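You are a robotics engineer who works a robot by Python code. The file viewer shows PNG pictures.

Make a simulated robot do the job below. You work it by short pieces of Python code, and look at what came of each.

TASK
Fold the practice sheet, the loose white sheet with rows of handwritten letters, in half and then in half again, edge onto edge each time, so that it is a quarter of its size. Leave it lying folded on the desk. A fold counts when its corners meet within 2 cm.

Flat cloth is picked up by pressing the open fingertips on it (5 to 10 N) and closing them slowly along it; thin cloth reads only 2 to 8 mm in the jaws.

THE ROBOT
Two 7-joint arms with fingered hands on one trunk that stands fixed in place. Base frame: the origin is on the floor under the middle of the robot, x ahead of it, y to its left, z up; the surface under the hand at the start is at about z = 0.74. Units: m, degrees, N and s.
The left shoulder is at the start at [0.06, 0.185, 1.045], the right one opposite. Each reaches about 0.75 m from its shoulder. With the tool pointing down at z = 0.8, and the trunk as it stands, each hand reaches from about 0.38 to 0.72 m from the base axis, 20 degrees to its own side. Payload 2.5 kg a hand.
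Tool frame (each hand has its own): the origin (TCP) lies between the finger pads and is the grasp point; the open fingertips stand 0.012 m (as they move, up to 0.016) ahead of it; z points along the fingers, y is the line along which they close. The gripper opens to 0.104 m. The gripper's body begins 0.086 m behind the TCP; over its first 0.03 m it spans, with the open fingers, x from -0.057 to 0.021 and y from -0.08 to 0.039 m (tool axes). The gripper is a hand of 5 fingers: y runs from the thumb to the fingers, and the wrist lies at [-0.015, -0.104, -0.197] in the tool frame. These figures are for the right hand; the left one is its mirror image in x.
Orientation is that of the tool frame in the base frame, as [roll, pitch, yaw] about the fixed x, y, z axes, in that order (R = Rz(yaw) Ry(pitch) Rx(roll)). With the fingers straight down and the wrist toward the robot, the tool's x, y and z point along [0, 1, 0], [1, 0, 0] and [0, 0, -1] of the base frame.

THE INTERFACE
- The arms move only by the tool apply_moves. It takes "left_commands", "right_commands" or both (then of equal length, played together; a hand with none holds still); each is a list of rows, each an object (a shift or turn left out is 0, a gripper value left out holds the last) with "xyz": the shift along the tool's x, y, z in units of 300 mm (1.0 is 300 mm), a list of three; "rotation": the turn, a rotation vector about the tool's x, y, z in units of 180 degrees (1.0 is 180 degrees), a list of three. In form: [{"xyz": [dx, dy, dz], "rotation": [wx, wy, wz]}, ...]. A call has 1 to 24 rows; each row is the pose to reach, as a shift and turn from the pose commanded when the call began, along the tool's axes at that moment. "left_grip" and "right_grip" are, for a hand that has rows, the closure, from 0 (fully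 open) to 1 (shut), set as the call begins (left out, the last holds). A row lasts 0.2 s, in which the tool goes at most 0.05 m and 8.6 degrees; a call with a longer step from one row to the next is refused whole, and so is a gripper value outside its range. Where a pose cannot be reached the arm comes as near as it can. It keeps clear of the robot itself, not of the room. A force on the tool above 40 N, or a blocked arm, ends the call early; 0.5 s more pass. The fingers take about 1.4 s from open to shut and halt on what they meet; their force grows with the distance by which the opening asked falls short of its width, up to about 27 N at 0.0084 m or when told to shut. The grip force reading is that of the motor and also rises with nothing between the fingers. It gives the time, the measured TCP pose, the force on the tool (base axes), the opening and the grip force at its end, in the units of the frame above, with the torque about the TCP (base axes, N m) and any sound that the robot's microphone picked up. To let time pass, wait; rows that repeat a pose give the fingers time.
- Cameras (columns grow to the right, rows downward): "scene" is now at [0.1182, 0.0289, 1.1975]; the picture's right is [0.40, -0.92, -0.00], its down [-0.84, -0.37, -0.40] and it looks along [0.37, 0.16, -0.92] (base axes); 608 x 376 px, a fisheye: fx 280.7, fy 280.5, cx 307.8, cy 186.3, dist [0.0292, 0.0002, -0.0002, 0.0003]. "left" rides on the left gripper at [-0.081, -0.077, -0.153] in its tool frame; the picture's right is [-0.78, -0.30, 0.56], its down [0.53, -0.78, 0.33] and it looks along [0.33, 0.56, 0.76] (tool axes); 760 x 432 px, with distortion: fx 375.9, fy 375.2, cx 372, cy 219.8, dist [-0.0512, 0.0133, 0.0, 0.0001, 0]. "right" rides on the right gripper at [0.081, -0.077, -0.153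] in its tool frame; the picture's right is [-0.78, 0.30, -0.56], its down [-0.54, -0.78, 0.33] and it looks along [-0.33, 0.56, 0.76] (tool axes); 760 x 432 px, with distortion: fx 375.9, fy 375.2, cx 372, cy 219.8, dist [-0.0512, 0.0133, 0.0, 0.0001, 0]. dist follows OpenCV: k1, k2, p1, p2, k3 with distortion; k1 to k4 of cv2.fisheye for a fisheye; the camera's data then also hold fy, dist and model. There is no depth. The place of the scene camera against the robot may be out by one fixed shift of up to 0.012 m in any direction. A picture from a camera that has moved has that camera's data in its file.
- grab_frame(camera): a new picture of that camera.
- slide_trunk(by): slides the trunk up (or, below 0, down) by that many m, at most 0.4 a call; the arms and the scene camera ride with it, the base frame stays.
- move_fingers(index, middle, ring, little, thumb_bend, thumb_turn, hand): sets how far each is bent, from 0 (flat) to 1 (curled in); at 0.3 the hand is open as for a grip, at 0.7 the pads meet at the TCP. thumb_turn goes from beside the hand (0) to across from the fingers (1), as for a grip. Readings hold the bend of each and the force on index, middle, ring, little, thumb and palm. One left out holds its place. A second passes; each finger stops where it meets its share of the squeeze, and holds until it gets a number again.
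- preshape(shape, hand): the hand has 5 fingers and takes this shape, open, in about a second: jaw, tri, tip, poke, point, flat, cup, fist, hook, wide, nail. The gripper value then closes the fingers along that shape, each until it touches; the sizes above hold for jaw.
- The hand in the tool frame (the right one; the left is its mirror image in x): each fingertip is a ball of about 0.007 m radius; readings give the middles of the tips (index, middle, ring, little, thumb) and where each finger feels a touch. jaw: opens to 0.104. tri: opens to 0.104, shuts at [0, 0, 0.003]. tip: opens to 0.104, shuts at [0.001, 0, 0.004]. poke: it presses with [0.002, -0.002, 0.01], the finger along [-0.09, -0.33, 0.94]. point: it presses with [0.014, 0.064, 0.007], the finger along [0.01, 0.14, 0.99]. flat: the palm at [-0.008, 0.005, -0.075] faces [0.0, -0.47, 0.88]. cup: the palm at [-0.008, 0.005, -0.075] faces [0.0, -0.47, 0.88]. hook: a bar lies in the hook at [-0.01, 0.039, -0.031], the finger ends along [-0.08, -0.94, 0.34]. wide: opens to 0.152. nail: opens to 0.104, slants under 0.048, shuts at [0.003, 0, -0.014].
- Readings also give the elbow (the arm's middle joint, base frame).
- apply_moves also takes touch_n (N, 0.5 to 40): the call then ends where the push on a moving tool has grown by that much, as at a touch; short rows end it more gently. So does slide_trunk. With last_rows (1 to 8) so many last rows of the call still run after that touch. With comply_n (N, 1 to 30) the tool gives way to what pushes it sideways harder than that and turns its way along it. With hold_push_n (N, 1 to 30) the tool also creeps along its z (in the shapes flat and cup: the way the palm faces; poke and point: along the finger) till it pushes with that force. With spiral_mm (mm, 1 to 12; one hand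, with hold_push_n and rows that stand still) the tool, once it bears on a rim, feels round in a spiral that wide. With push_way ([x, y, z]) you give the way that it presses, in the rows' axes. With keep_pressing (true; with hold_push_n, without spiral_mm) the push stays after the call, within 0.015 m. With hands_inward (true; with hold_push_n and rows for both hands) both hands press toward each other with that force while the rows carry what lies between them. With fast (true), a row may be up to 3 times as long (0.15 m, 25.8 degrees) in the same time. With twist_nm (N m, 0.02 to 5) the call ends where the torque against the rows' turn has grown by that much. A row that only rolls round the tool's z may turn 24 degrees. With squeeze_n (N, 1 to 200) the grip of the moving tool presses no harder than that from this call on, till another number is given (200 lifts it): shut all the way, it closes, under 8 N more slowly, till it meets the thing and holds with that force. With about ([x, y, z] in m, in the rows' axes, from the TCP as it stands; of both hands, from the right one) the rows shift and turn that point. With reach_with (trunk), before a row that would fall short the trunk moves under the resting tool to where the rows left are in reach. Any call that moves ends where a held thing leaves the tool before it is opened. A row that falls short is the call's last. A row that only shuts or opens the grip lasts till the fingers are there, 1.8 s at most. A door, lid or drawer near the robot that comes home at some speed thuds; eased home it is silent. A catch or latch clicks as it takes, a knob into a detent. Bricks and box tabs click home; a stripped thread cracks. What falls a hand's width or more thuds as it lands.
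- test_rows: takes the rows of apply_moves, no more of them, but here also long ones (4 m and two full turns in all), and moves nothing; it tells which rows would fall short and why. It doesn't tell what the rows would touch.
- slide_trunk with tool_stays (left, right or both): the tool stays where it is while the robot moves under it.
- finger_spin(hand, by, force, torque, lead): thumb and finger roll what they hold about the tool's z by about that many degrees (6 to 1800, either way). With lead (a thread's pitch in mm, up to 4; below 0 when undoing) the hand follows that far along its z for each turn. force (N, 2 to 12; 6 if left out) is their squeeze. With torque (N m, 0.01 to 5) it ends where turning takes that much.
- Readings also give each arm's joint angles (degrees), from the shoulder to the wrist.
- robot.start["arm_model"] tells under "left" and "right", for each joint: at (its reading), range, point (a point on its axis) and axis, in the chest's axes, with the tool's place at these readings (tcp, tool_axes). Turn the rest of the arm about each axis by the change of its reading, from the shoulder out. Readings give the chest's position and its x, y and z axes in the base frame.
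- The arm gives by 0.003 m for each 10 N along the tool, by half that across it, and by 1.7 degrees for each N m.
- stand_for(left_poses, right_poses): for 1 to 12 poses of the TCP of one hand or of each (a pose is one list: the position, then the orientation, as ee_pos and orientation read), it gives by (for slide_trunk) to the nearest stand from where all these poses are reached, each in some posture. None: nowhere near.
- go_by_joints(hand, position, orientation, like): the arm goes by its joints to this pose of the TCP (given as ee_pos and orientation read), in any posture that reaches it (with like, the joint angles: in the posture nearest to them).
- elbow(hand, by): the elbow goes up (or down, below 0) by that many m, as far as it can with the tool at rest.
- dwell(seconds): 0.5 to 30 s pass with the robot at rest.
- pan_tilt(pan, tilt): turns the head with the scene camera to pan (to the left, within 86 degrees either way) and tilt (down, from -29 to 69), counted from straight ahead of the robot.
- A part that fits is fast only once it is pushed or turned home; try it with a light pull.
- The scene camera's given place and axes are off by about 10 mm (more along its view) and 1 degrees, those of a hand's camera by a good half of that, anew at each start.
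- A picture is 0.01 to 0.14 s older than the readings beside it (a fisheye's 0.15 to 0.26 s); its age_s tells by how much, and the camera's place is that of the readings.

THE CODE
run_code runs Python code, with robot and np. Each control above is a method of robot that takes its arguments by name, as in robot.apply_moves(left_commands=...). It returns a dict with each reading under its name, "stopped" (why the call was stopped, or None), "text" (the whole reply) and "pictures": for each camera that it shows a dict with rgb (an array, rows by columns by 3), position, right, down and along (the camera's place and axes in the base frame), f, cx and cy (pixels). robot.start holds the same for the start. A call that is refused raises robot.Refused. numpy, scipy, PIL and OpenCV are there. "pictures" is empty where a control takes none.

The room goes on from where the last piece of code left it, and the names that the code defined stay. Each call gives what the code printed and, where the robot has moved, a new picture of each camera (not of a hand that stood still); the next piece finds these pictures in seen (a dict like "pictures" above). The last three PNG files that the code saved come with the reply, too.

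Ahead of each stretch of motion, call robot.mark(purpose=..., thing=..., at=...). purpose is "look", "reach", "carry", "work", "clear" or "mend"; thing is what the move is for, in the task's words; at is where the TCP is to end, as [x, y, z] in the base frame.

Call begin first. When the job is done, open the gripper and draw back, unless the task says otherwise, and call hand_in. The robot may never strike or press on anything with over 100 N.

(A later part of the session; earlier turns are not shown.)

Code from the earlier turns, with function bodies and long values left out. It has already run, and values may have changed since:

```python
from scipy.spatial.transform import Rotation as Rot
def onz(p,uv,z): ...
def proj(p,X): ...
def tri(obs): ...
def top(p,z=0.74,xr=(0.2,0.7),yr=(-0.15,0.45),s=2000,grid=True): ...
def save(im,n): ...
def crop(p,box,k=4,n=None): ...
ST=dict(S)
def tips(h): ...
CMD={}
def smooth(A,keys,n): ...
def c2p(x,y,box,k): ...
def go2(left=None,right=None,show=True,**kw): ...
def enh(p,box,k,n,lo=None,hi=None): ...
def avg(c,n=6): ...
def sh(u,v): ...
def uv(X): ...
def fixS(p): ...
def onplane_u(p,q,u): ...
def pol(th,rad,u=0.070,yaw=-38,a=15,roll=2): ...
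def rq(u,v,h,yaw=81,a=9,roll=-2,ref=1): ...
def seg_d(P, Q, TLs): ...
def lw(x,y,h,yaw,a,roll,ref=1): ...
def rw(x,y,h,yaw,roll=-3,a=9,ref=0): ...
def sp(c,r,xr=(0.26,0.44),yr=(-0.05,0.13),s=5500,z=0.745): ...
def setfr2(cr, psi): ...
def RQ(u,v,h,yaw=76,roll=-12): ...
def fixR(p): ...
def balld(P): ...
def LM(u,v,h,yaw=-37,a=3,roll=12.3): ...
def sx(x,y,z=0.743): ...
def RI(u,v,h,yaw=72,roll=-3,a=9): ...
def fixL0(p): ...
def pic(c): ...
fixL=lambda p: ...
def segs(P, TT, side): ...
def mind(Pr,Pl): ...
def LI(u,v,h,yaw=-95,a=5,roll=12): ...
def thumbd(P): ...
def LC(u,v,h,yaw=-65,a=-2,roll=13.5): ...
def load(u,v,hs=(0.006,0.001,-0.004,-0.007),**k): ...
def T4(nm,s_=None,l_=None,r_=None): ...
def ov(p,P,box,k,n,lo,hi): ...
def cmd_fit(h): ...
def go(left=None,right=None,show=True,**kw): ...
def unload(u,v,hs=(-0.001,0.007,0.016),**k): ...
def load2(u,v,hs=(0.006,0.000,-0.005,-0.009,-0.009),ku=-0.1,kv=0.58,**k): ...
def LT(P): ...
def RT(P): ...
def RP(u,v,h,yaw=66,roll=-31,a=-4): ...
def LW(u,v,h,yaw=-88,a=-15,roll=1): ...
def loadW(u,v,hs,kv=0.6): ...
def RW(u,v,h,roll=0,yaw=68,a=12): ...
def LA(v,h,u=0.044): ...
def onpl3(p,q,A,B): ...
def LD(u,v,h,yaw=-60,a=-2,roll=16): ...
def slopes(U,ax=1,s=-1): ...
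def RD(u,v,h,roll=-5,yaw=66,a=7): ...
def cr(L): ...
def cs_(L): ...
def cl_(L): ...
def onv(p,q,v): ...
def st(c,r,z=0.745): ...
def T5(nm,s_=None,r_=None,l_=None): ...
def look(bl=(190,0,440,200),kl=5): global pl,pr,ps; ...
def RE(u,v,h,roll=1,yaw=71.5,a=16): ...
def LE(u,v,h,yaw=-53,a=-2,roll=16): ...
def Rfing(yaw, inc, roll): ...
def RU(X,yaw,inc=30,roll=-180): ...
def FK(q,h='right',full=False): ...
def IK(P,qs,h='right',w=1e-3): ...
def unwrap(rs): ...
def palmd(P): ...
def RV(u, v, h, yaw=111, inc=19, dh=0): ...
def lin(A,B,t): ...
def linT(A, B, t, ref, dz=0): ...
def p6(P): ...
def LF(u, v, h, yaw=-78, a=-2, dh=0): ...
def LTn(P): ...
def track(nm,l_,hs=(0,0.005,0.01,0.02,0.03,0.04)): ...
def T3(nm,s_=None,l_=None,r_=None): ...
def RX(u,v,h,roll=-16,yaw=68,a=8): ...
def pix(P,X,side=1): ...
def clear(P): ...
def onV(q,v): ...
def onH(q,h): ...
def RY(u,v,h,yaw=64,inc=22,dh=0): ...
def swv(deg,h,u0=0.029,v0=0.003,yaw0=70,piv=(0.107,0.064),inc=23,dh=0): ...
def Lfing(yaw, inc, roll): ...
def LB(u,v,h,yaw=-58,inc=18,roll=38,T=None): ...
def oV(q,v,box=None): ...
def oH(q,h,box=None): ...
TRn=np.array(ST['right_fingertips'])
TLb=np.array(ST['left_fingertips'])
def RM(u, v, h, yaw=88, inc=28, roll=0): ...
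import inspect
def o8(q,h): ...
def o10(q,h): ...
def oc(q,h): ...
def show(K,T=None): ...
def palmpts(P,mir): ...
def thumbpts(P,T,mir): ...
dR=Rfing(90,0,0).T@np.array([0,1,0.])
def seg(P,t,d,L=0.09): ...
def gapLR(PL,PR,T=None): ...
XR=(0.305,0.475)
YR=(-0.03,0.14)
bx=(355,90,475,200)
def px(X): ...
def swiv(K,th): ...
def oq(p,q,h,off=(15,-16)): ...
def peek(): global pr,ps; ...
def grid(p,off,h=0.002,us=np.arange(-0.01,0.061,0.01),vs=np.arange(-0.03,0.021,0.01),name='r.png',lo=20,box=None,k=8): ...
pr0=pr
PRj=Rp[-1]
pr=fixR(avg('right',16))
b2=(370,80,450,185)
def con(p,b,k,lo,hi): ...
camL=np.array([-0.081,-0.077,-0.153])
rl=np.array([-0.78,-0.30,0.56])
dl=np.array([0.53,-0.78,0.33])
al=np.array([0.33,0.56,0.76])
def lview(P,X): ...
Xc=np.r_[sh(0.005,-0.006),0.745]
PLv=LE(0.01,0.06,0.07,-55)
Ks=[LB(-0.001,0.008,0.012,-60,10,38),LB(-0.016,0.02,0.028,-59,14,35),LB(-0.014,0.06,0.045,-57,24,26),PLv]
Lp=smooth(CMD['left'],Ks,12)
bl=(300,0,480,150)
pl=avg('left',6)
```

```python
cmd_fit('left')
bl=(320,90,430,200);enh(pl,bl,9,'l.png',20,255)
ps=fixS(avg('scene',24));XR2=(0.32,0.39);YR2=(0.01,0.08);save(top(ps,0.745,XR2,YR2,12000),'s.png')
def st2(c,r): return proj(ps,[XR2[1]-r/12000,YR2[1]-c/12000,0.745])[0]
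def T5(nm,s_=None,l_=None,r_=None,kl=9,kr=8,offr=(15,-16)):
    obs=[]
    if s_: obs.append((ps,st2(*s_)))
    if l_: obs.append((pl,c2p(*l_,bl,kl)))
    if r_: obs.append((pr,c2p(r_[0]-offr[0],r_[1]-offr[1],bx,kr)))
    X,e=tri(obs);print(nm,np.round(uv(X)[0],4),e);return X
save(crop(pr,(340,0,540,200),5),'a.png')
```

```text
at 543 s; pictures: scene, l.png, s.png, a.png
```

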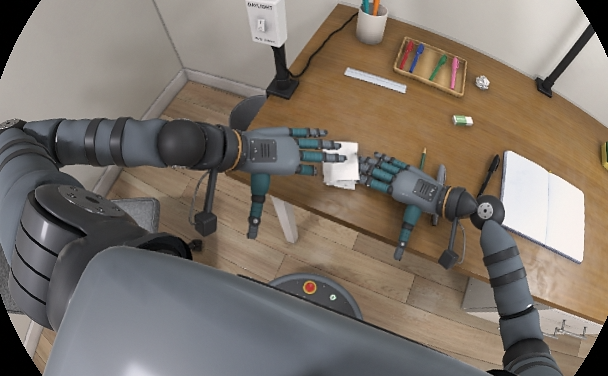

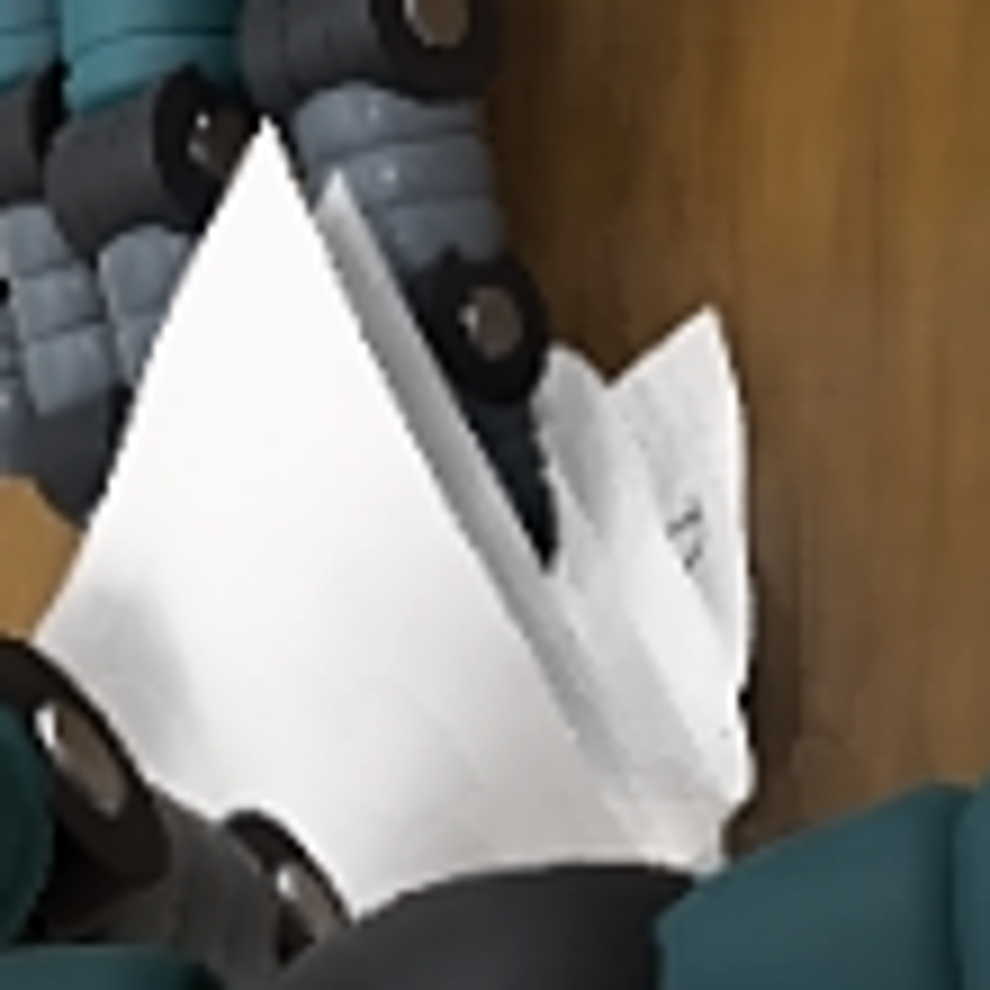

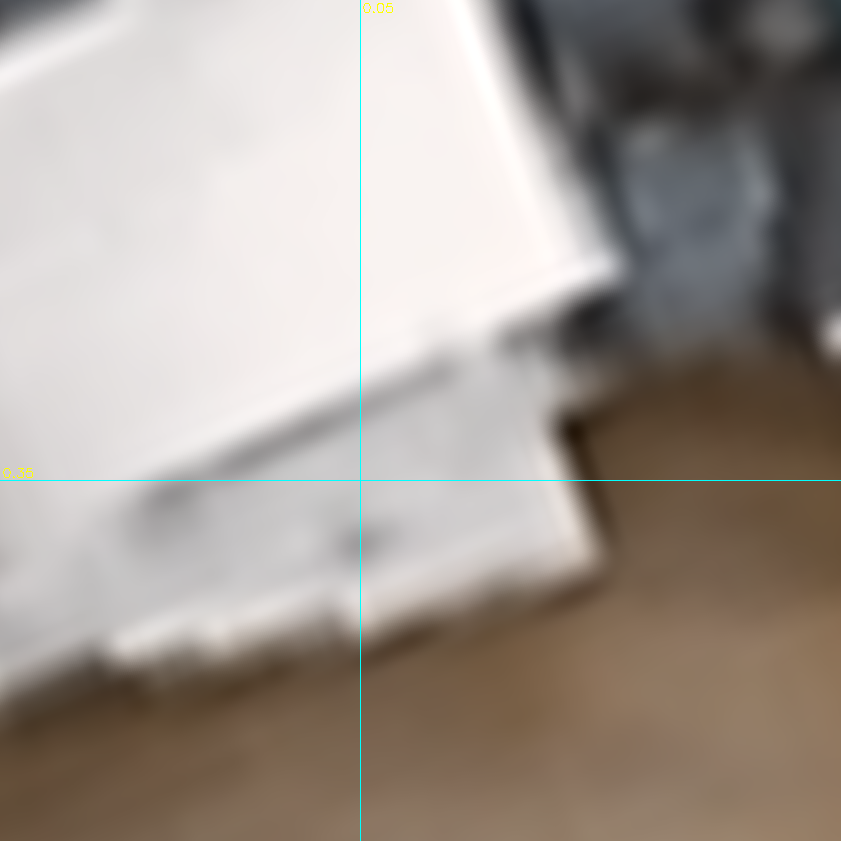

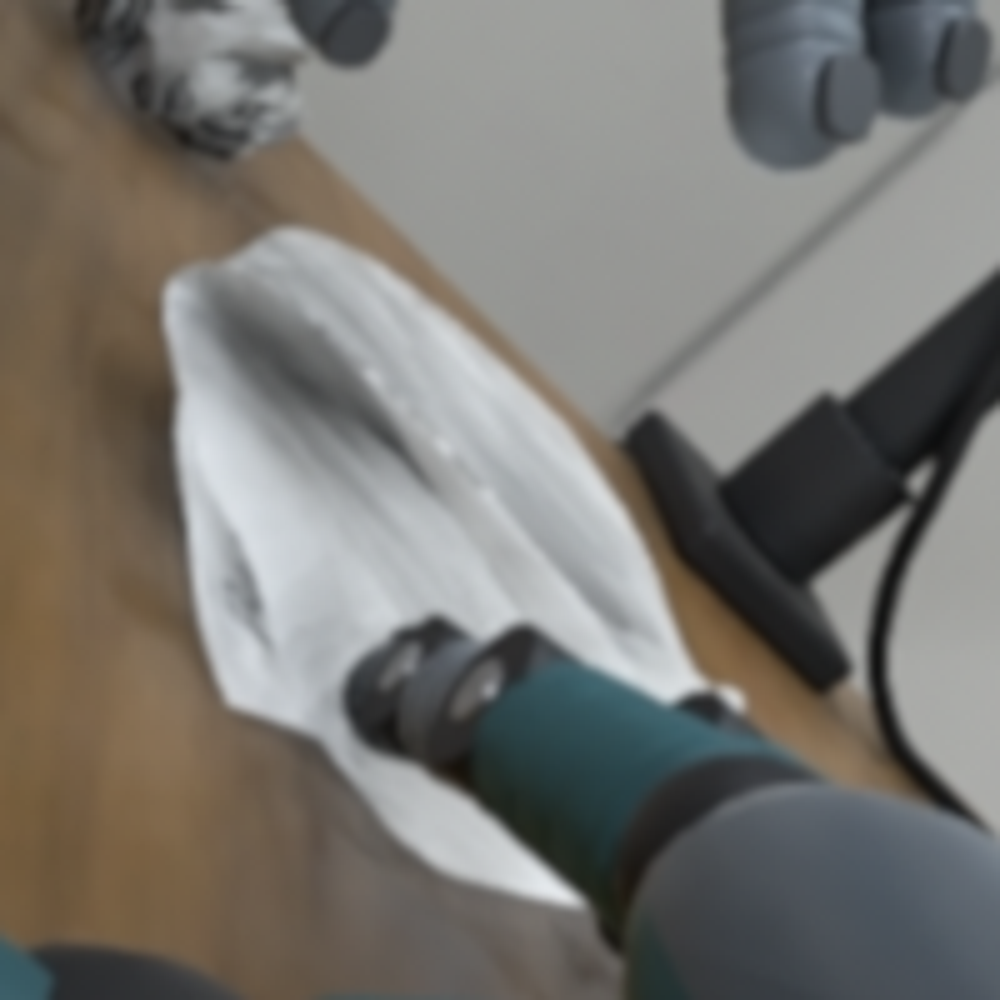

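```python
LL=T5('LL',(600,560),(710,305),(243,408));T5('LL sl',(600,560),(710,305))
T5('junc',(555,415),(610,388),(390,468))
T5('ULvis sl',(610,380),(555,345))
for q in [(440,530),(470,570),(500,605)]: T5('UL'+str(q),None,(555,345),q)
LR=T5('LR',(625,265),(268,115));UR=T5('UR',(590,215),(337,172))
for q in [(390,468),(440,530),(500,605),(590,680),(700,705),(815,730)]: print(q,[oq(pr,q,h) for h in (0.002,0.005)])
Ri=CMD['right'][0]+CMD['right'][1]@TRn[0];print((np.ravel(proj(pl,Ri))-bl[:2])*9)
```

```text
LL [-0.0021  0.0045  0.0009] [array([ 0.7, -0.6]), array([3.7, 0.5]), array([ 2.2, -2.1])]
LL sl [-0.0041  0.0067  0.0053] [array([-0.1, -0.7]), array([ 1.4, -1.2])]
junc [0.0102 0.0047 0.0023] [array([ 0.9, -0.7]), array([2.9, 0.7]), array([ 0.7, -2.4])]
ULvis sl [0.0083 0.0028 0.0104] [array([-0.2, -0.9]), array([ 1.9, -1.7])]
UL(440, 530) [ 0.0136 -0.0025  0.004 ] [array([3.2, 0.2]), array([ 4.5, -0.7])]
UL(470, 570) [ 0.0156 -0.0047  0.0031] [array([2.1, 0.2]), array([ 3. , -0.5])]
UL(500, 605) [ 0.0175 -0.0066  0.0023] [array([1. , 0.1]), array([ 1.5, -0.2])]
LR [-0.0005  0.0037  0.0456] [array([-0.2, -0.8]), array([ 1.6, -1.5])]
UR [0.005  0.0033 0.0378] [array([0.2, 0.7]), array([-1.3,  1.2])]
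(390, 468) [[0.0089, 0.0023, 0.002], [0.003, -0.0039, 0.005]]
(440, 530) [[0.0124, -0.0019, 0.002], [0.0063, -0.008, 0.005]]
(500, 605) [[0.0164, -0.0071, 0.002], [0.0102, -0.0129, 0.005]]
(590, 680) [[0.025, -0.0101, 0.002], [0.0183, -0.0158, 0.005]]
(700, 705) [[0.041, -0.005, 0.002], [0.0337, -0.0109, 0.005]]
(815, 730) [[0.0602, 0.0012, 0.002], [0.0521, -0.0049, 0.005]]
[518.4021 549.1565]
at 543 s; pictures: none, as the robot has not moved
```

```python
def dist_img(p,X,q): return np.ravel(proj(p,X))-np.ravel(q)
# fix the outer corner on the desk by the scene camera, then shift both hand pictures onto it
X0=np.ravel(onz(ps,st2(600,560),0.7425));print(np.round(uv(X0),4))
oL=dist_img(pl,X0,c2p(710,305,bl,9));oR=dist_img(pr,X0,c2p(243,408,bx,8));print(oL,oR)
def T6(nm,s_=None,l_=None,r_=None):
    obs=[]
    if s_: obs.append((ps,st2(*s_)))
    if l_: obs.append((pl,np.ravel(c2p(*l_,bl,9))+oL))
    if r_: obs.append((pr,np.ravel(c2p(*r_,bx,8))+oR))
    X,e=tri(obs);print(nm,np.round(uv(X)[0]-uv(X0)[0],4),[np.round(a,1).tolist() for a in e]);return X
T6('junc',(555,415),(610,388),(390,468))
for q in [(410,495),(440,530),(470,570),(500,605),(540,645)]: T6('UL'+str(q),None,(555,345),q)
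T6('UL sl',(610,380),(555,345));T6('LR',(625,265),(268,115));T6('UR',(590,215),(337,172))
enh(pl,(370,115,410,150),24,'l.png',20,255)
```

```text
[[-0.0043  0.0059  0.0025]]
[ 4.2397 -0.6893] [-0.9893 -5.4661]
junc [0.0122 0.0002 0.0014] [[0.2, -0.0], [-0.8, 0.2], [-1.5, -0.2]]
UL(410, 495) [ 0.0129 -0.0042  0.0037] [[1.5, 0.1], [2.1, -0.3]]
UL(440, 530) [ 0.0147 -0.0061  0.003 ] [[0.4, 0.0], [0.6, -0.1]]
UL(470, 570) [ 0.0167 -0.0083  0.002 ] [[-0.6, -0.0], [-0.9, 0.1]]
UL(500, 605) [ 0.0186 -0.0102  0.0013] [[-1.7, -0.1], [-2.5, 0.4]]
UL(540, 645) [ 0.0208 -0.0125  0.0006] [[-3.2, -0.3], [-4.6, 0.7]]
UL sl [ 0.0126 -0.004   0.0049] [[-0.1, -0.3], [0.6, -0.5]]
LR [ 0.0037 -0.003   0.0407] [[-0.0, -0.1], [0.3, -0.2]]
UR [ 0.0092 -0.0034  0.0328] [[0.4, 1.3], [-2.7, 2.4]]
at 543 s; pictures: l.png
```

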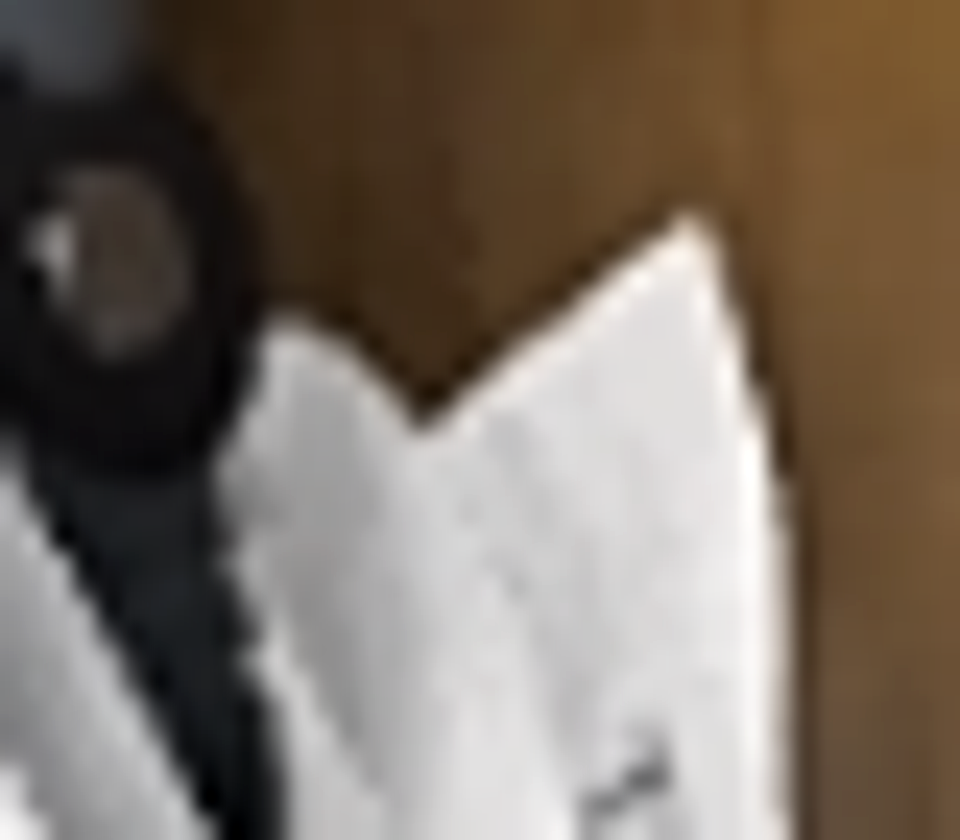

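```python
print('pin',oq(pr,(291,305),0.0062,(3,-7)),'check last pin',oq(pr0,(232,175),0.0062,(3,-7)))
print('Rball',oq(pr,(512,388),0.007),np.round(uv(tips('right'))[0],4))
for h in (0.001,0.002,0.003):
    print(h,'LL',oq(pr,(243,408),h),[oq(pr,q,h)[:2] for q in [(390,468),(500,605),(590,680),(700,705),(815,730)]])
ps1=ps;save(top(ps,0.745,XR,YR,5500),'s.png')
for n,q in [('CR',(440,160)),('piv',(95,290)),('nearfold',(262,772)),('LL',(603,725)),('LR',(612,592))]: print(n,[np.round(uv(np.ravel(onz(ps,st(*q),0.74+h)))[0],4).tolist() for h in (0.003,0.012,0.02)])
```

```text
pin [-0.0016, 0.0091, 0.0062] check last pin [0.0007, 0.0035, 0.0062]
Rball [0.0218, 0.0134, 0.007] [0.0231 0.0131 0.0065]
0.001 LL [-0.0052, 0.0009, 0.001] [[0.0109, 0.0044], [0.0185, -0.0051], [0.0272, -0.0082], [0.0434, -0.003], [0.063, 0.0033]]
0.002 LL [-0.007, -0.0011, 0.002] [[0.0089, 0.0023], [0.0164, -0.0071], [0.025, -0.0101], [0.041, -0.005], [0.0602, 0.0012]]
0.003 LL [-0.0087, -0.0031, 0.003] [[0.007, 0.0003], [0.0144, -0.009], [0.0228, -0.012], [0.0385, -0.007], [0.0575, -0.0008]]
CR [[0.1028, 0.0075, 0.003], [0.0969, 0.0085, 0.012], [0.0917, 0.0094, 0.02]]
piv [[0.0967, 0.0745, 0.003], [0.091, 0.0743, 0.012], [0.0858, 0.0742, 0.02]]
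nearfold [[0.0038, 0.0686, 0.003], [-0.0003, 0.0686, 0.012], [-0.0039, 0.0685, 0.02]]
LL [[-0.0045, 0.0064, 0.003], [-0.0085, 0.0074, 0.012], [-0.012, 0.0084, 0.02]]
LR [[0.0184, -0.0017, 0.003], [0.014, -0.0005, 0.012], [0.0102, 0.0006, 0.02]]
at 543 s; pictures: s.png
```

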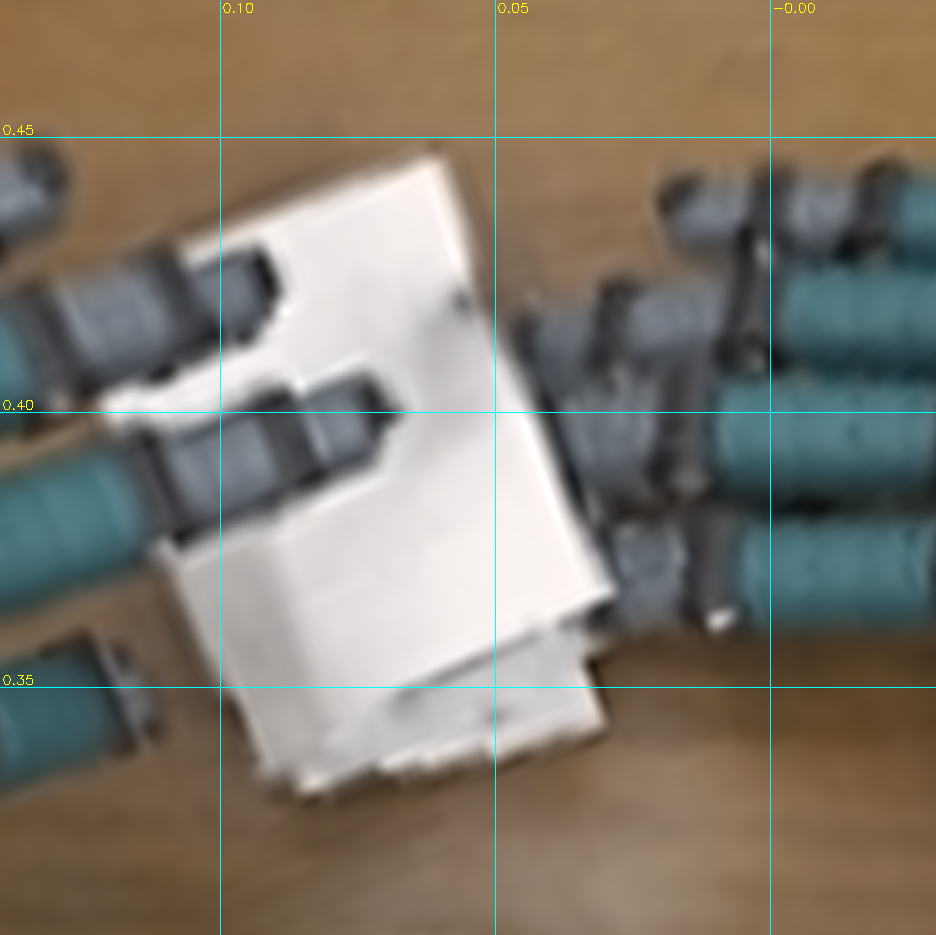

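```python
PLh=LB(-0.002,0.013,0.0135,-60,9,38)
Ks=[LB(-0.014,0.05,0.042,-57,22,28),LB(-0.014,0.022,0.027,-59,13,36),PLh]
Lp=smooth(CMD['left'],Ks,11)
print(np.round(uv(np.array([p[0]+p[1]@TLb[0] for p in Lp])),3).tolist(),min(palmd(p).min() for p in Lp))
robot.mark(purpose='reach',thing='practice sheet: outer bottom corner',at=PLh[0].tolist())
r=go2(left=Lp,right=[PRj]*len(Lp));peek()
```

```text
[[0.0, 0.084, 0.046], [-0.002, 0.078, 0.045], [-0.005, 0.07, 0.045], [-0.009, 0.062, 0.044], [-0.013, 0.053, 0.043], [-0.016, 0.044, 0.041], [-0.018, 0.036, 0.038], [-0.018, 0.028, 0.033], [-0.014, 0.022, 0.027], [-0.008, 0.017, 0.02], [-0.002, 0.013, 0.013]] 0.064
stopped: None t 545.5 chest [0.003, 0.0007, 1.0893]
left [0.343, 0.0875, 0.7427] [152.4, -37.3, 23.4] F [-0.3, 0.0, -0.3] w 0.1513 g 0.0 ff [0.0, 0.0, 0.0, 0.0, 0.1, 0.0] q [-7.0, 60.7, -43.5, 123.6, -10.7, -3.5, 6.0]
right [0.3701, -0.0372, 0.6978] [160.4, 3.0, 171.0] F [0.2, -0.6, 1.5] w 0.1651 g 0.0 ff [0.0, 0.0, 0.1, 0.1, 0.0, 0.0] q [14.5, 35.3, -36.5, 97.3, -95.0, 52.9, 113.3]
[[0.0232, 0.0129, 0.0065], [0.0471, 0.0142, 0.0076], [0.0631, -0.0039, 0.0079]] [[-0.0011, 0.0126, 0.0148]]
at 546 s; pictures: scene, left, r.png, s.png
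```

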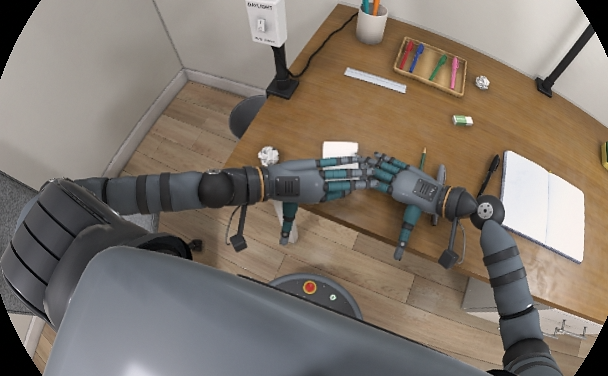

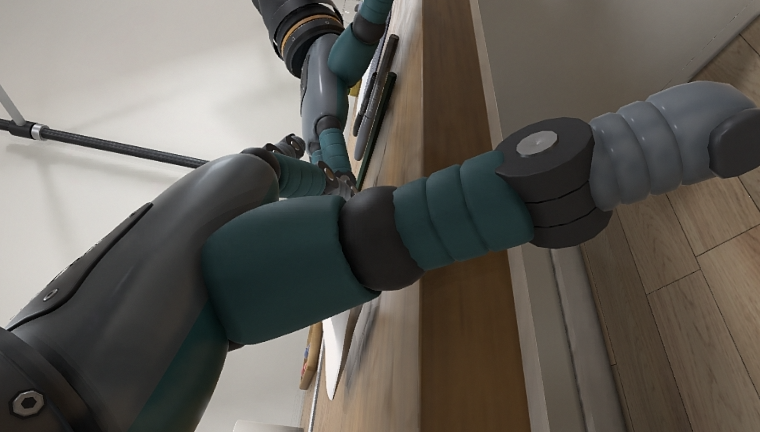

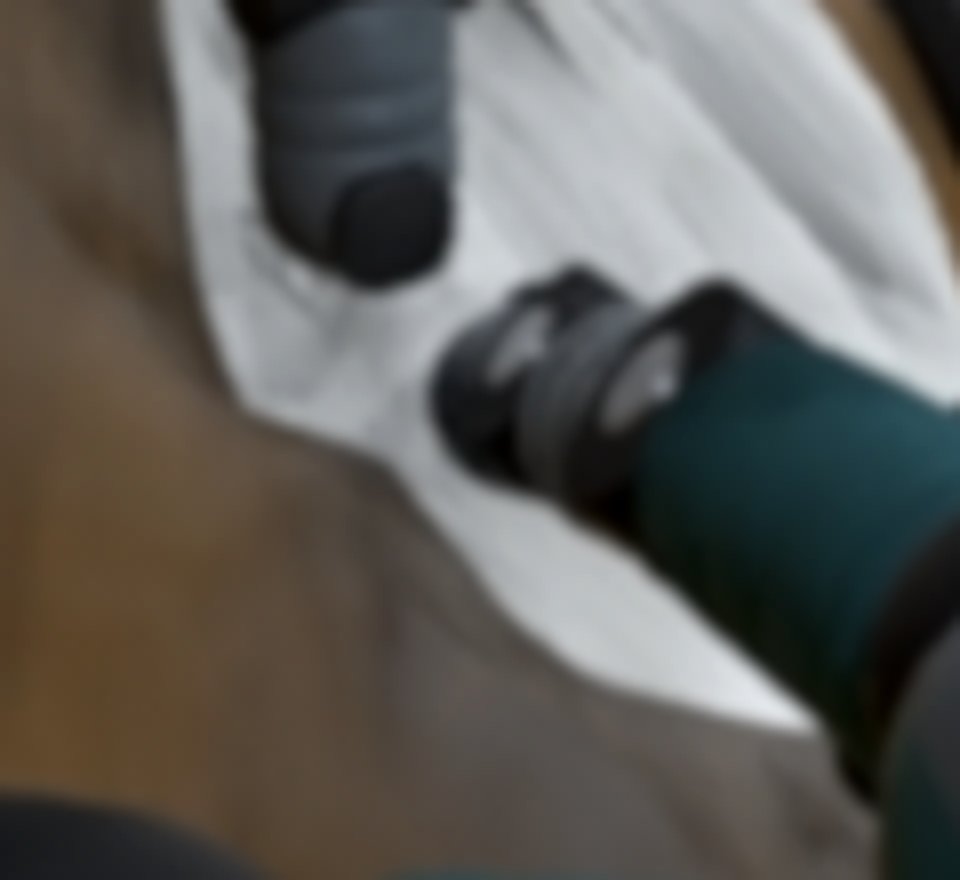

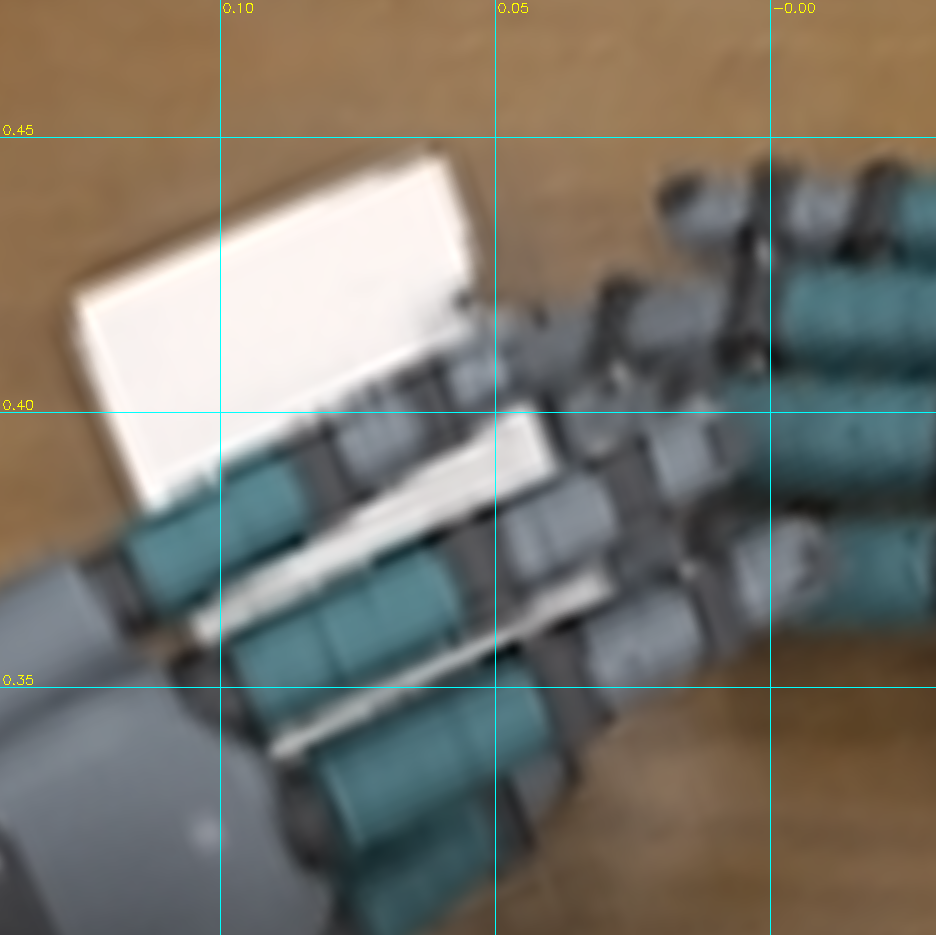

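```python
PLq=LB(0.0003,0.0118,0.0034,-60,9,38)
robot.mark(purpose='work',thing='practice sheet: hold the outer bottom corner',at=PLq[0].tolist())
Lp=[LB(-0.0003,0.012,0.009,-60,9,38),LB(0.0003,0.0118,0.0055,-60,9,38),PLq,PLq]
r=go2(left=Lp,right=[PRj]*len(Lp));pr=fixR(avg('right',8));enh(pr,bx,8,'a.png',20,255)
K1=RY(0.025,0.009,0.0115,82,20,-0.001);K2=RY(0.0275,-0.005,0.0120,88,20,-0.001)
show(K1);show(K2)
robot.mark(purpose='reach',thing='practice sheet: edge of the inner layer',at=K2[0].tolist())
Rp=smooth(CMD['right'],[K1,K2],7)
r=go2(left=[PLq]*len(Rp),right=Rp);peek()
```

```text
stopped: None t 546.8 chest [0.0018, 0.0005, 1.0888]
left [0.3427, 0.087, 0.733] [152.1, -37.3, 23.5] F [-0.9, -0.7, 4.1] w 0.1523 g 1.0 ff [1.8, 0.0, 0.0, 0.0, 0.0, 0.0] q [-6.5, 59.2, -44.1, 121.1, -11.0, -1.8, 5.6]
right [0.3699, -0.0371, 0.6978] [160.4, 3.0, 171.0] F [0.5, -0.7, 2.0] w 0.1651 g 0.1 ff [0.0, 0.1, 0.0, 0.0, 0.0, 0.0] q [14.5, 35.3, -36.5, 97.2, -95.0, 52.9, 113.3]
[[0.025, 0.009, 0.0115], [0.0506, 0.0109, 0.0105], [0.0658, -0.0061, 0.0125], [0.0763, -0.0347, 0.0226], [-0.1223, -0.0904, 0.0329]]
[[0.0275, -0.005, 0.012], [0.0528, -0.0004, 0.011], [0.0697, -0.0157, 0.013], [0.083, -0.0431, 0.0231], [-0.1086, -0.1192, 0.0334]]
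stopped: stopped in row 7 (right hand): the held thing left the tool; the commanded pose is now the measured one t 548.6 chest [0.0039, 0.0015, 1.0897]
left [0.3427, 0.0869, 0.7326] [152.1, -37.1, 23.6] F [0.2, 0.1, 0.5] w 0.1516 g 0.2 ff [0.2, 0.0, 0.1, 0.0, 0.1, 0.1] q [-6.8, 59.2, -43.9, 121.2, -11.0, -1.8, 5.6]
right [0.382, -0.0475, 0.705] [160.6, 0.1, 177.2] F [0.3, 0.3, 0.6] w 0.1649 g 0.0 ff [0.1, 0.0, 0.0, 0.1, 0.0, 0.0] q [21.2, 34.0, -36.8, 89.3, -88.1, 62.4, 107.4]
stopped: None t 550.3 chest [0.0038, 0.0013, 1.0898]
left [0.3438, 0.0884, 0.734] [152.9, -37.9, 23.0] F [-1.0, -0.8, 2.5] w 0.1514 g 0.9 ff [1.3, 0.0, 0.1, 0.0, 0.0, 0.0] q [-6.7, 59.5, -44.0, 121.8, -11.3, -2.7, 5.3]
right [0.3881, -0.051, 0.705] [161.0, 0.2, 178.5] F [0.1, 0.4, 0.0] w 0.1649 g 0.0 ff [0.0, 0.0, 0.0, 0.0, 0.1, 0.0] q [23.0, 33.4, -37.0, 86.7, -87.2, 64.3, 105.6]
[[0.0289, -0.0039, 0.0134], [0.0521, 0.0005, 0.0108], [0.0706, -0.0148, 0.0128]] [[0.0004, 0.0132, 0.0057]]
at 550 s; pictures: scene, right, left, a.png, r.png, s.png
```

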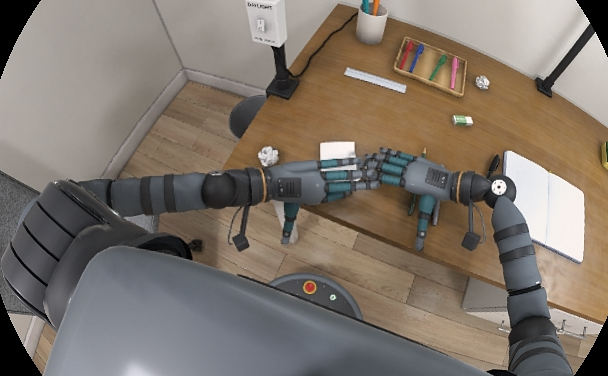

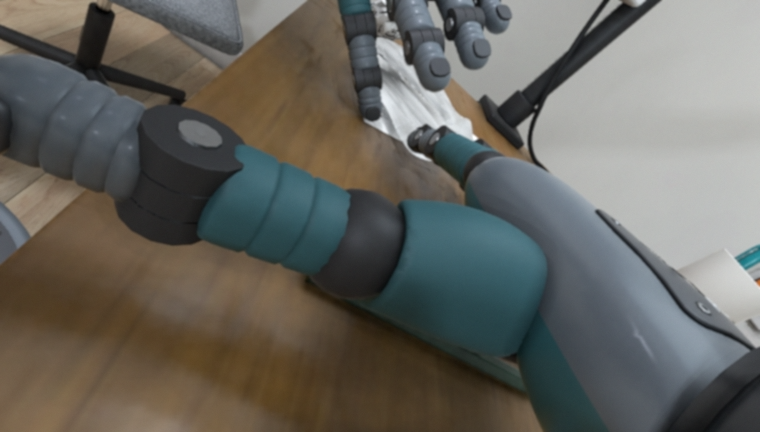

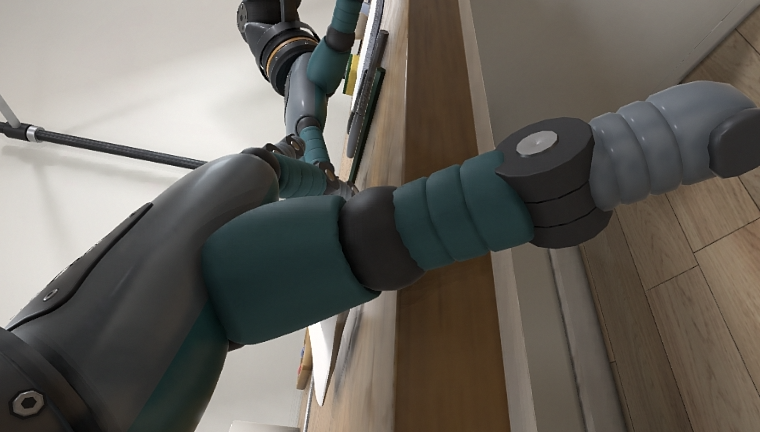

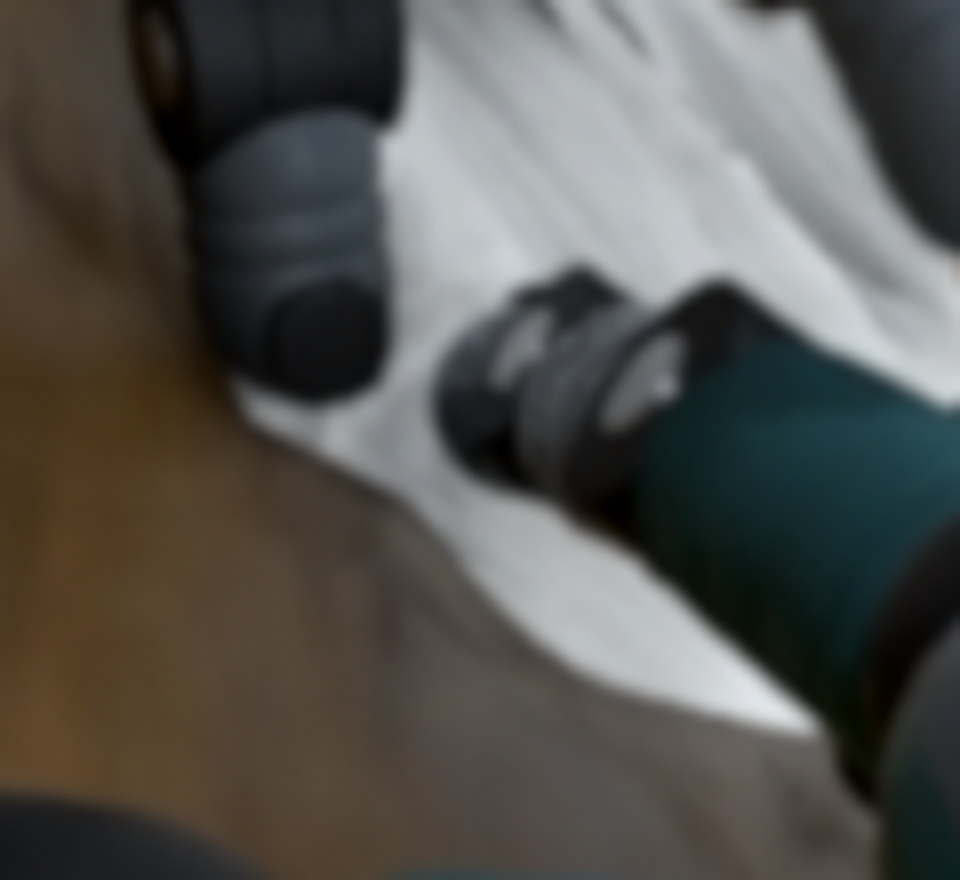

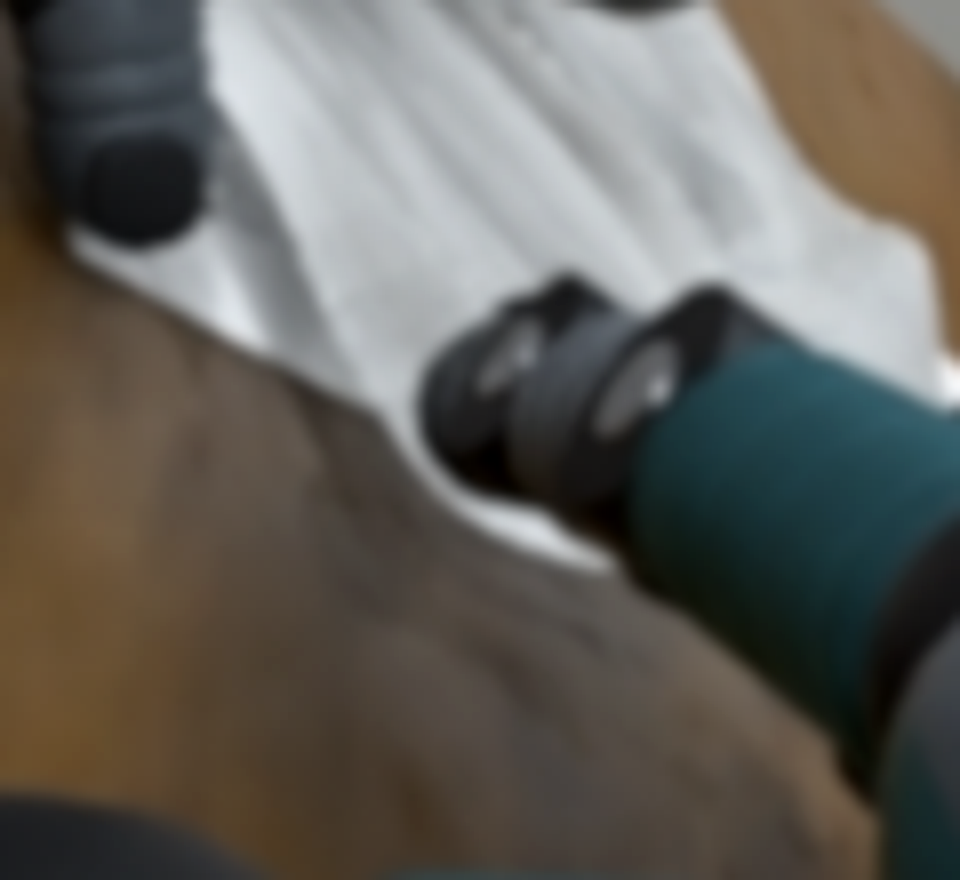

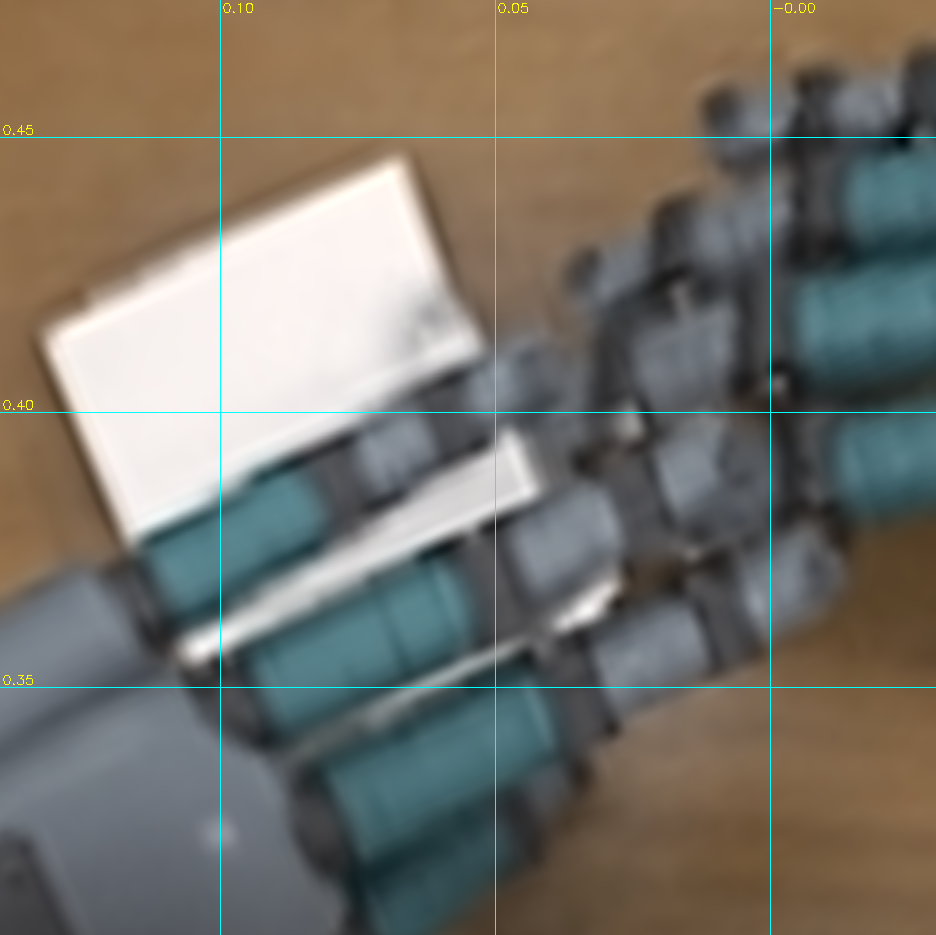

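```python
setfr2([0.3445,0.0295],23)
print(np.round(uv(tips('right'))[:3],4).tolist(),np.round(uv(tips('left'))[:1],4).tolist())
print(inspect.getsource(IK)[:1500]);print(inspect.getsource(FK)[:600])
print([ (j['range']) for j in robot.start['arm_model']['right']['joints']] if 'joints' in robot.start['arm_model']['right'] else robot.start['arm_model']['right'].keys())
```

```text
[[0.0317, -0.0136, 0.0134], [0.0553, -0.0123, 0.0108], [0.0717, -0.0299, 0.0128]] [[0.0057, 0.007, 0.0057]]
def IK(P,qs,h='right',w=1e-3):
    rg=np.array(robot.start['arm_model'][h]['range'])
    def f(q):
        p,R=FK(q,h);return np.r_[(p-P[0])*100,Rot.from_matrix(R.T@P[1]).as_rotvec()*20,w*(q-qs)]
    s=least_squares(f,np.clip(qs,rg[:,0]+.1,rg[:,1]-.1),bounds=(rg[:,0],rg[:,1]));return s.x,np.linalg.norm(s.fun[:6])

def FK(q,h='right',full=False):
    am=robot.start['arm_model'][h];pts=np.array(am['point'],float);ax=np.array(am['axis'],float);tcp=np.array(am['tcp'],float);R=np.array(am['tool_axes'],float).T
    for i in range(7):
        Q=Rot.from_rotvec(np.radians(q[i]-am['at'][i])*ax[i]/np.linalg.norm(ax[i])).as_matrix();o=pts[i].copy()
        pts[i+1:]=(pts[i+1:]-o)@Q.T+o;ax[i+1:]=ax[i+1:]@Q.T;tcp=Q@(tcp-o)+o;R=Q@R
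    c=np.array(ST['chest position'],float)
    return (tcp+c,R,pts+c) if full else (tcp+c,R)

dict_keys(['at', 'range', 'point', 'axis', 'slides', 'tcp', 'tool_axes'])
at 550 s; pictures: none, as the robot has not moved
```

```python
print(robot.start['arm_model']['right']['range'],ST['right_joint angles'],ST['trunk travel left (down, up)'])
def arc(O,psi,relyaw,phi,pitch,r=0.059,u=0.046,inc=22):
    # middle fingertip on a circle round the second fold; hand pitched about the fold's axis
    a=np.array([np.cos(np.radians(psi)),np.sin(np.radians(psi)),0]);b=np.array([-a[1],a[0],0]);z=np.array([0,0,1.])
    c=np.r_[O,0.742]+u*a+0.062*b;X=c+r*(-np.cos(np.radians(phi))*b+np.sin(np.radians(phi))*z)
    R0=RY(0,0,0.01,psi+relyaw,inc,0)[1];R=Rot.from_rotvec(-np.radians(pitch)*a).as_matrix()@R0
    return (X-R@TRn[1],R)
for psi,rel in [(8,55),(15,55),(23,55),(15,70),(8,80)]:
    q=np.array(ST['right_joint angles'],float);print(psi,rel)
    for phi,pitch in [(11,0),(35,15),(60,35),(85,55),(110,70),(120,80)]:
        P=arc([0.36,-0.035],psi,rel,phi,pitch);q,e=IK(P,q);d=P[1]@dR
        print('  ',phi,pitch,np.round(q),round(e,2),'inc',round(np.degrees(np.arcsin(-d[2]))),np.round(P[0],3))
```

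```text
[[-66.0, 170.0], [-23.0, 147.0], [-147.0, 147.0], [2.0, 144.0], [-164.0, 164.0], [-115.0, 115.0], [-172.0, 172.0]] [23.0, 33.4, -37.0, 86.7, -87.2, 64.3, 105.6] [-0.645, 0.205]
8 55
   11 0 [  -4.   44.  -21.  112. -106.   46.  128.] 0.0 inc 22 [ 0.358 -0.106  0.711]
   35 15 [   4.   41.  -23.  127. -131.   66.  149.] 0.0 inc 34 [ 0.358 -0.105  0.754]
   60 35 [  22.   29.  -39.  135. -151.   99.  160.] 0.0 inc 48 [ 0.356 -0.089  0.801]
   85 55 [  46.   19.  -65.  128. -154.  115.  172.] 1.68 inc 57 [ 0.351 -0.057  0.837]
   110 70 [  59.   10.  -78.  114. -148.  115.  172.] 5.4 inc 57 [ 0.346 -0.02   0.852]
   120 80 [  72.   -4.  -89.   96. -136.  115.  172.] 6.75 inc 54 [ 0.343 -0.     0.859]
15 55
   11 0 [  5.  46. -27. 106. -96.  48. 119.] 0.0 inc 22 [ 0.367 -0.106  0.711]
   35 15 [  10.   45.  -28.  122. -122.   62.  143.] 0.0 inc 34 [ 0.366 -0.105  0.754]
   60 35 [  26.   34.  -41.  133. -143.   93.  157.] 0.0 inc 48 [ 0.362 -0.089  0.801]
   85 55 [  50.   20.  -68.  130. -150.  115.  172.] 0.14 inc 57 [ 0.354 -0.058  0.837]
   110 70 [  61.   11.  -80.  119. -146.  115.  172.] 4.05 inc 57 [ 0.344 -0.022  0.852]
   120 80 [  71.    0.  -89.  107. -138.  115.  172.] 5.78 inc 54 [ 0.339 -0.003  0.859]
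23 55
   11 0 [ 12.  44. -31.  99. -89.  56. 110.] 0.0 inc 22 [ 0.376 -0.104  0.711]
   35 15 [  17.   46.  -32.  116. -112.   63.  132.] 0.0 inc 34 [ 0.376 -0.103  0.754]
   60 35 [  29.   37.  -42.  130. -136.   88.  150.] 0.0 inc 48 [ 0.37  -0.088  0.801]
   85 55 [  42.   20.  -60.  132. -154.  115.  157.] 0.0 inc 57 [ 0.357 -0.059  0.837]
   110 70 [  63.   12.  -84.  124. -145.  115.  172.] 2.46 inc 57 [ 0.343 -0.024  0.852]
   120 80 [  71.    3.  -91.  116. -140.  115.  172.] 4.54 inc 54 [ 0.335 -0.006  0.859]
15 70
   11 0 [ 19.  42. -32.  90. -84.  64. 101.] 0.0 inc 22 [ 0.39  -0.112  0.711]
   35 15 [  25.   44.  -35.  107. -103.   70.  124.] 0.0 inc 36 [ 0.39  -0.111  0.757]
   60 35 [  40.   36.  -45.  119. -123.   92.  145.] 0.0 inc 54 [ 0.385 -0.093  0.808]
   85 55 [  54.   18.  -60.  118. -134.  115.  158.] 0.0 inc 68 [ 0.376 -0.059  0.847]
   110 70 [  74.    5.  -82.  107. -124.  115.  172.] 0.47 inc 71 [ 0.366 -0.021  0.864]
   120 80 [  81.   -6.  -91.   95. -119.  115.  172.] 1.54 inc 67 [0.36  0.001 0.871]
8 80
   11 0 [ 22.  40. -32.  86. -83.  68.  97.] 0.0 inc 22 [ 0.397 -0.118  0.711]
   35 15 [ 30.  43. -37. 102. -99.  74. 120.] 0.0 inc 37 [ 0.397 -0.116  0.758]
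   60 35 [  45.   34.  -47.  112. -116.   94.  143.] 0.0 inc 56 [ 0.394 -0.098  0.811]
   85 55 [  59.   17.  -60.  107. -125.  114.  156.] 0.0 inc 74 [ 0.389 -0.062  0.851]
   110 70 [  76.    3.  -80.   94. -117.  115.  166.] 0.0 inc 80 [ 0.383 -0.021  0.869]
   120 80 [  83.   -8.  -90.   82. -111.  115.  168.] 0.0 inc 75 [0.38  0.002 0.876]
at 550 s; pictures: none, as the robot has not moved
```

```python
print(np.round(uv(tips('right'))[:3],4).tolist(),np.round(uv(tips('left'))[:1],4).tolist(),ST['clock'])
Kin=RY(0.0225,0.008,0.0125,79,22,-0.001);Kpr=RY(0.0235,0.008,0.0048,79,22,0)
show(Kin);show(Kpr);print(gapLR(PLq,Kin))
def LBb(x,y,z,yaw,inc,roll):
    R=Lfing(yaw,inc,roll);return (np.array([x,y,z])-R@TLb[0],R)
PLw=LBb(0.35,0.17,0.815,-62,16,28)
print(np.round(np.array([PLw[0]+PLw[1]@t for t in TLb]),3).tolist(),palmd(PLw))
q,e=IK(PLw,np.array(ST['left_joint angles'],float),'left');print(np.round(q),e)
for X in ([0.365,-0.035,0.745],[0.347,0.03,0.75],[0.33,0.105,0.75],[0.345,0.04,0.81]): print(lview(PLw,np.array(X)))
peek()
```

```text
[[0.0317, -0.0136, 0.0134], [0.0553, -0.0123, 0.0108], [0.0717, -0.0299, 0.0128]] [[0.0057, 0.007, 0.0057]] 550.3
[[0.0225, 0.008, 0.0125], [0.0481, 0.0054, 0.0115], [0.0601, -0.014, 0.0142], [0.0653, -0.0436, 0.0255], [-0.1398, -0.0631, 0.0373]]
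[[0.0235, 0.008, 0.0048], [0.0491, 0.0058, 0.0048], [0.0614, -0.0132, 0.0084], [0.0667, -0.0424, 0.0206], [-0.1383, -0.0655, 0.0255]]
[0.0153 0.0362]
[[0.35, 0.17, 0.815], [0.363, 0.129, 0.858], [0.377, 0.143, 0.872], [0.385, 0.173, 0.886], [0.203, 0.247, 0.815]] [0.08  0.088]
[  4.  98. -48. 122.  12.  19.  17.] 0.0003137386105217889
[435.  65.]
[445.  91.]
[464. 142.]
[380.  67.]
[[0.0317, -0.0136, 0.0134], [0.0553, -0.0123, 0.0108], [0.0717, -0.0299, 0.0128]] [[0.0057, 0.007, 0.0057]]
at 550 s; pictures: r.png, s.png
```

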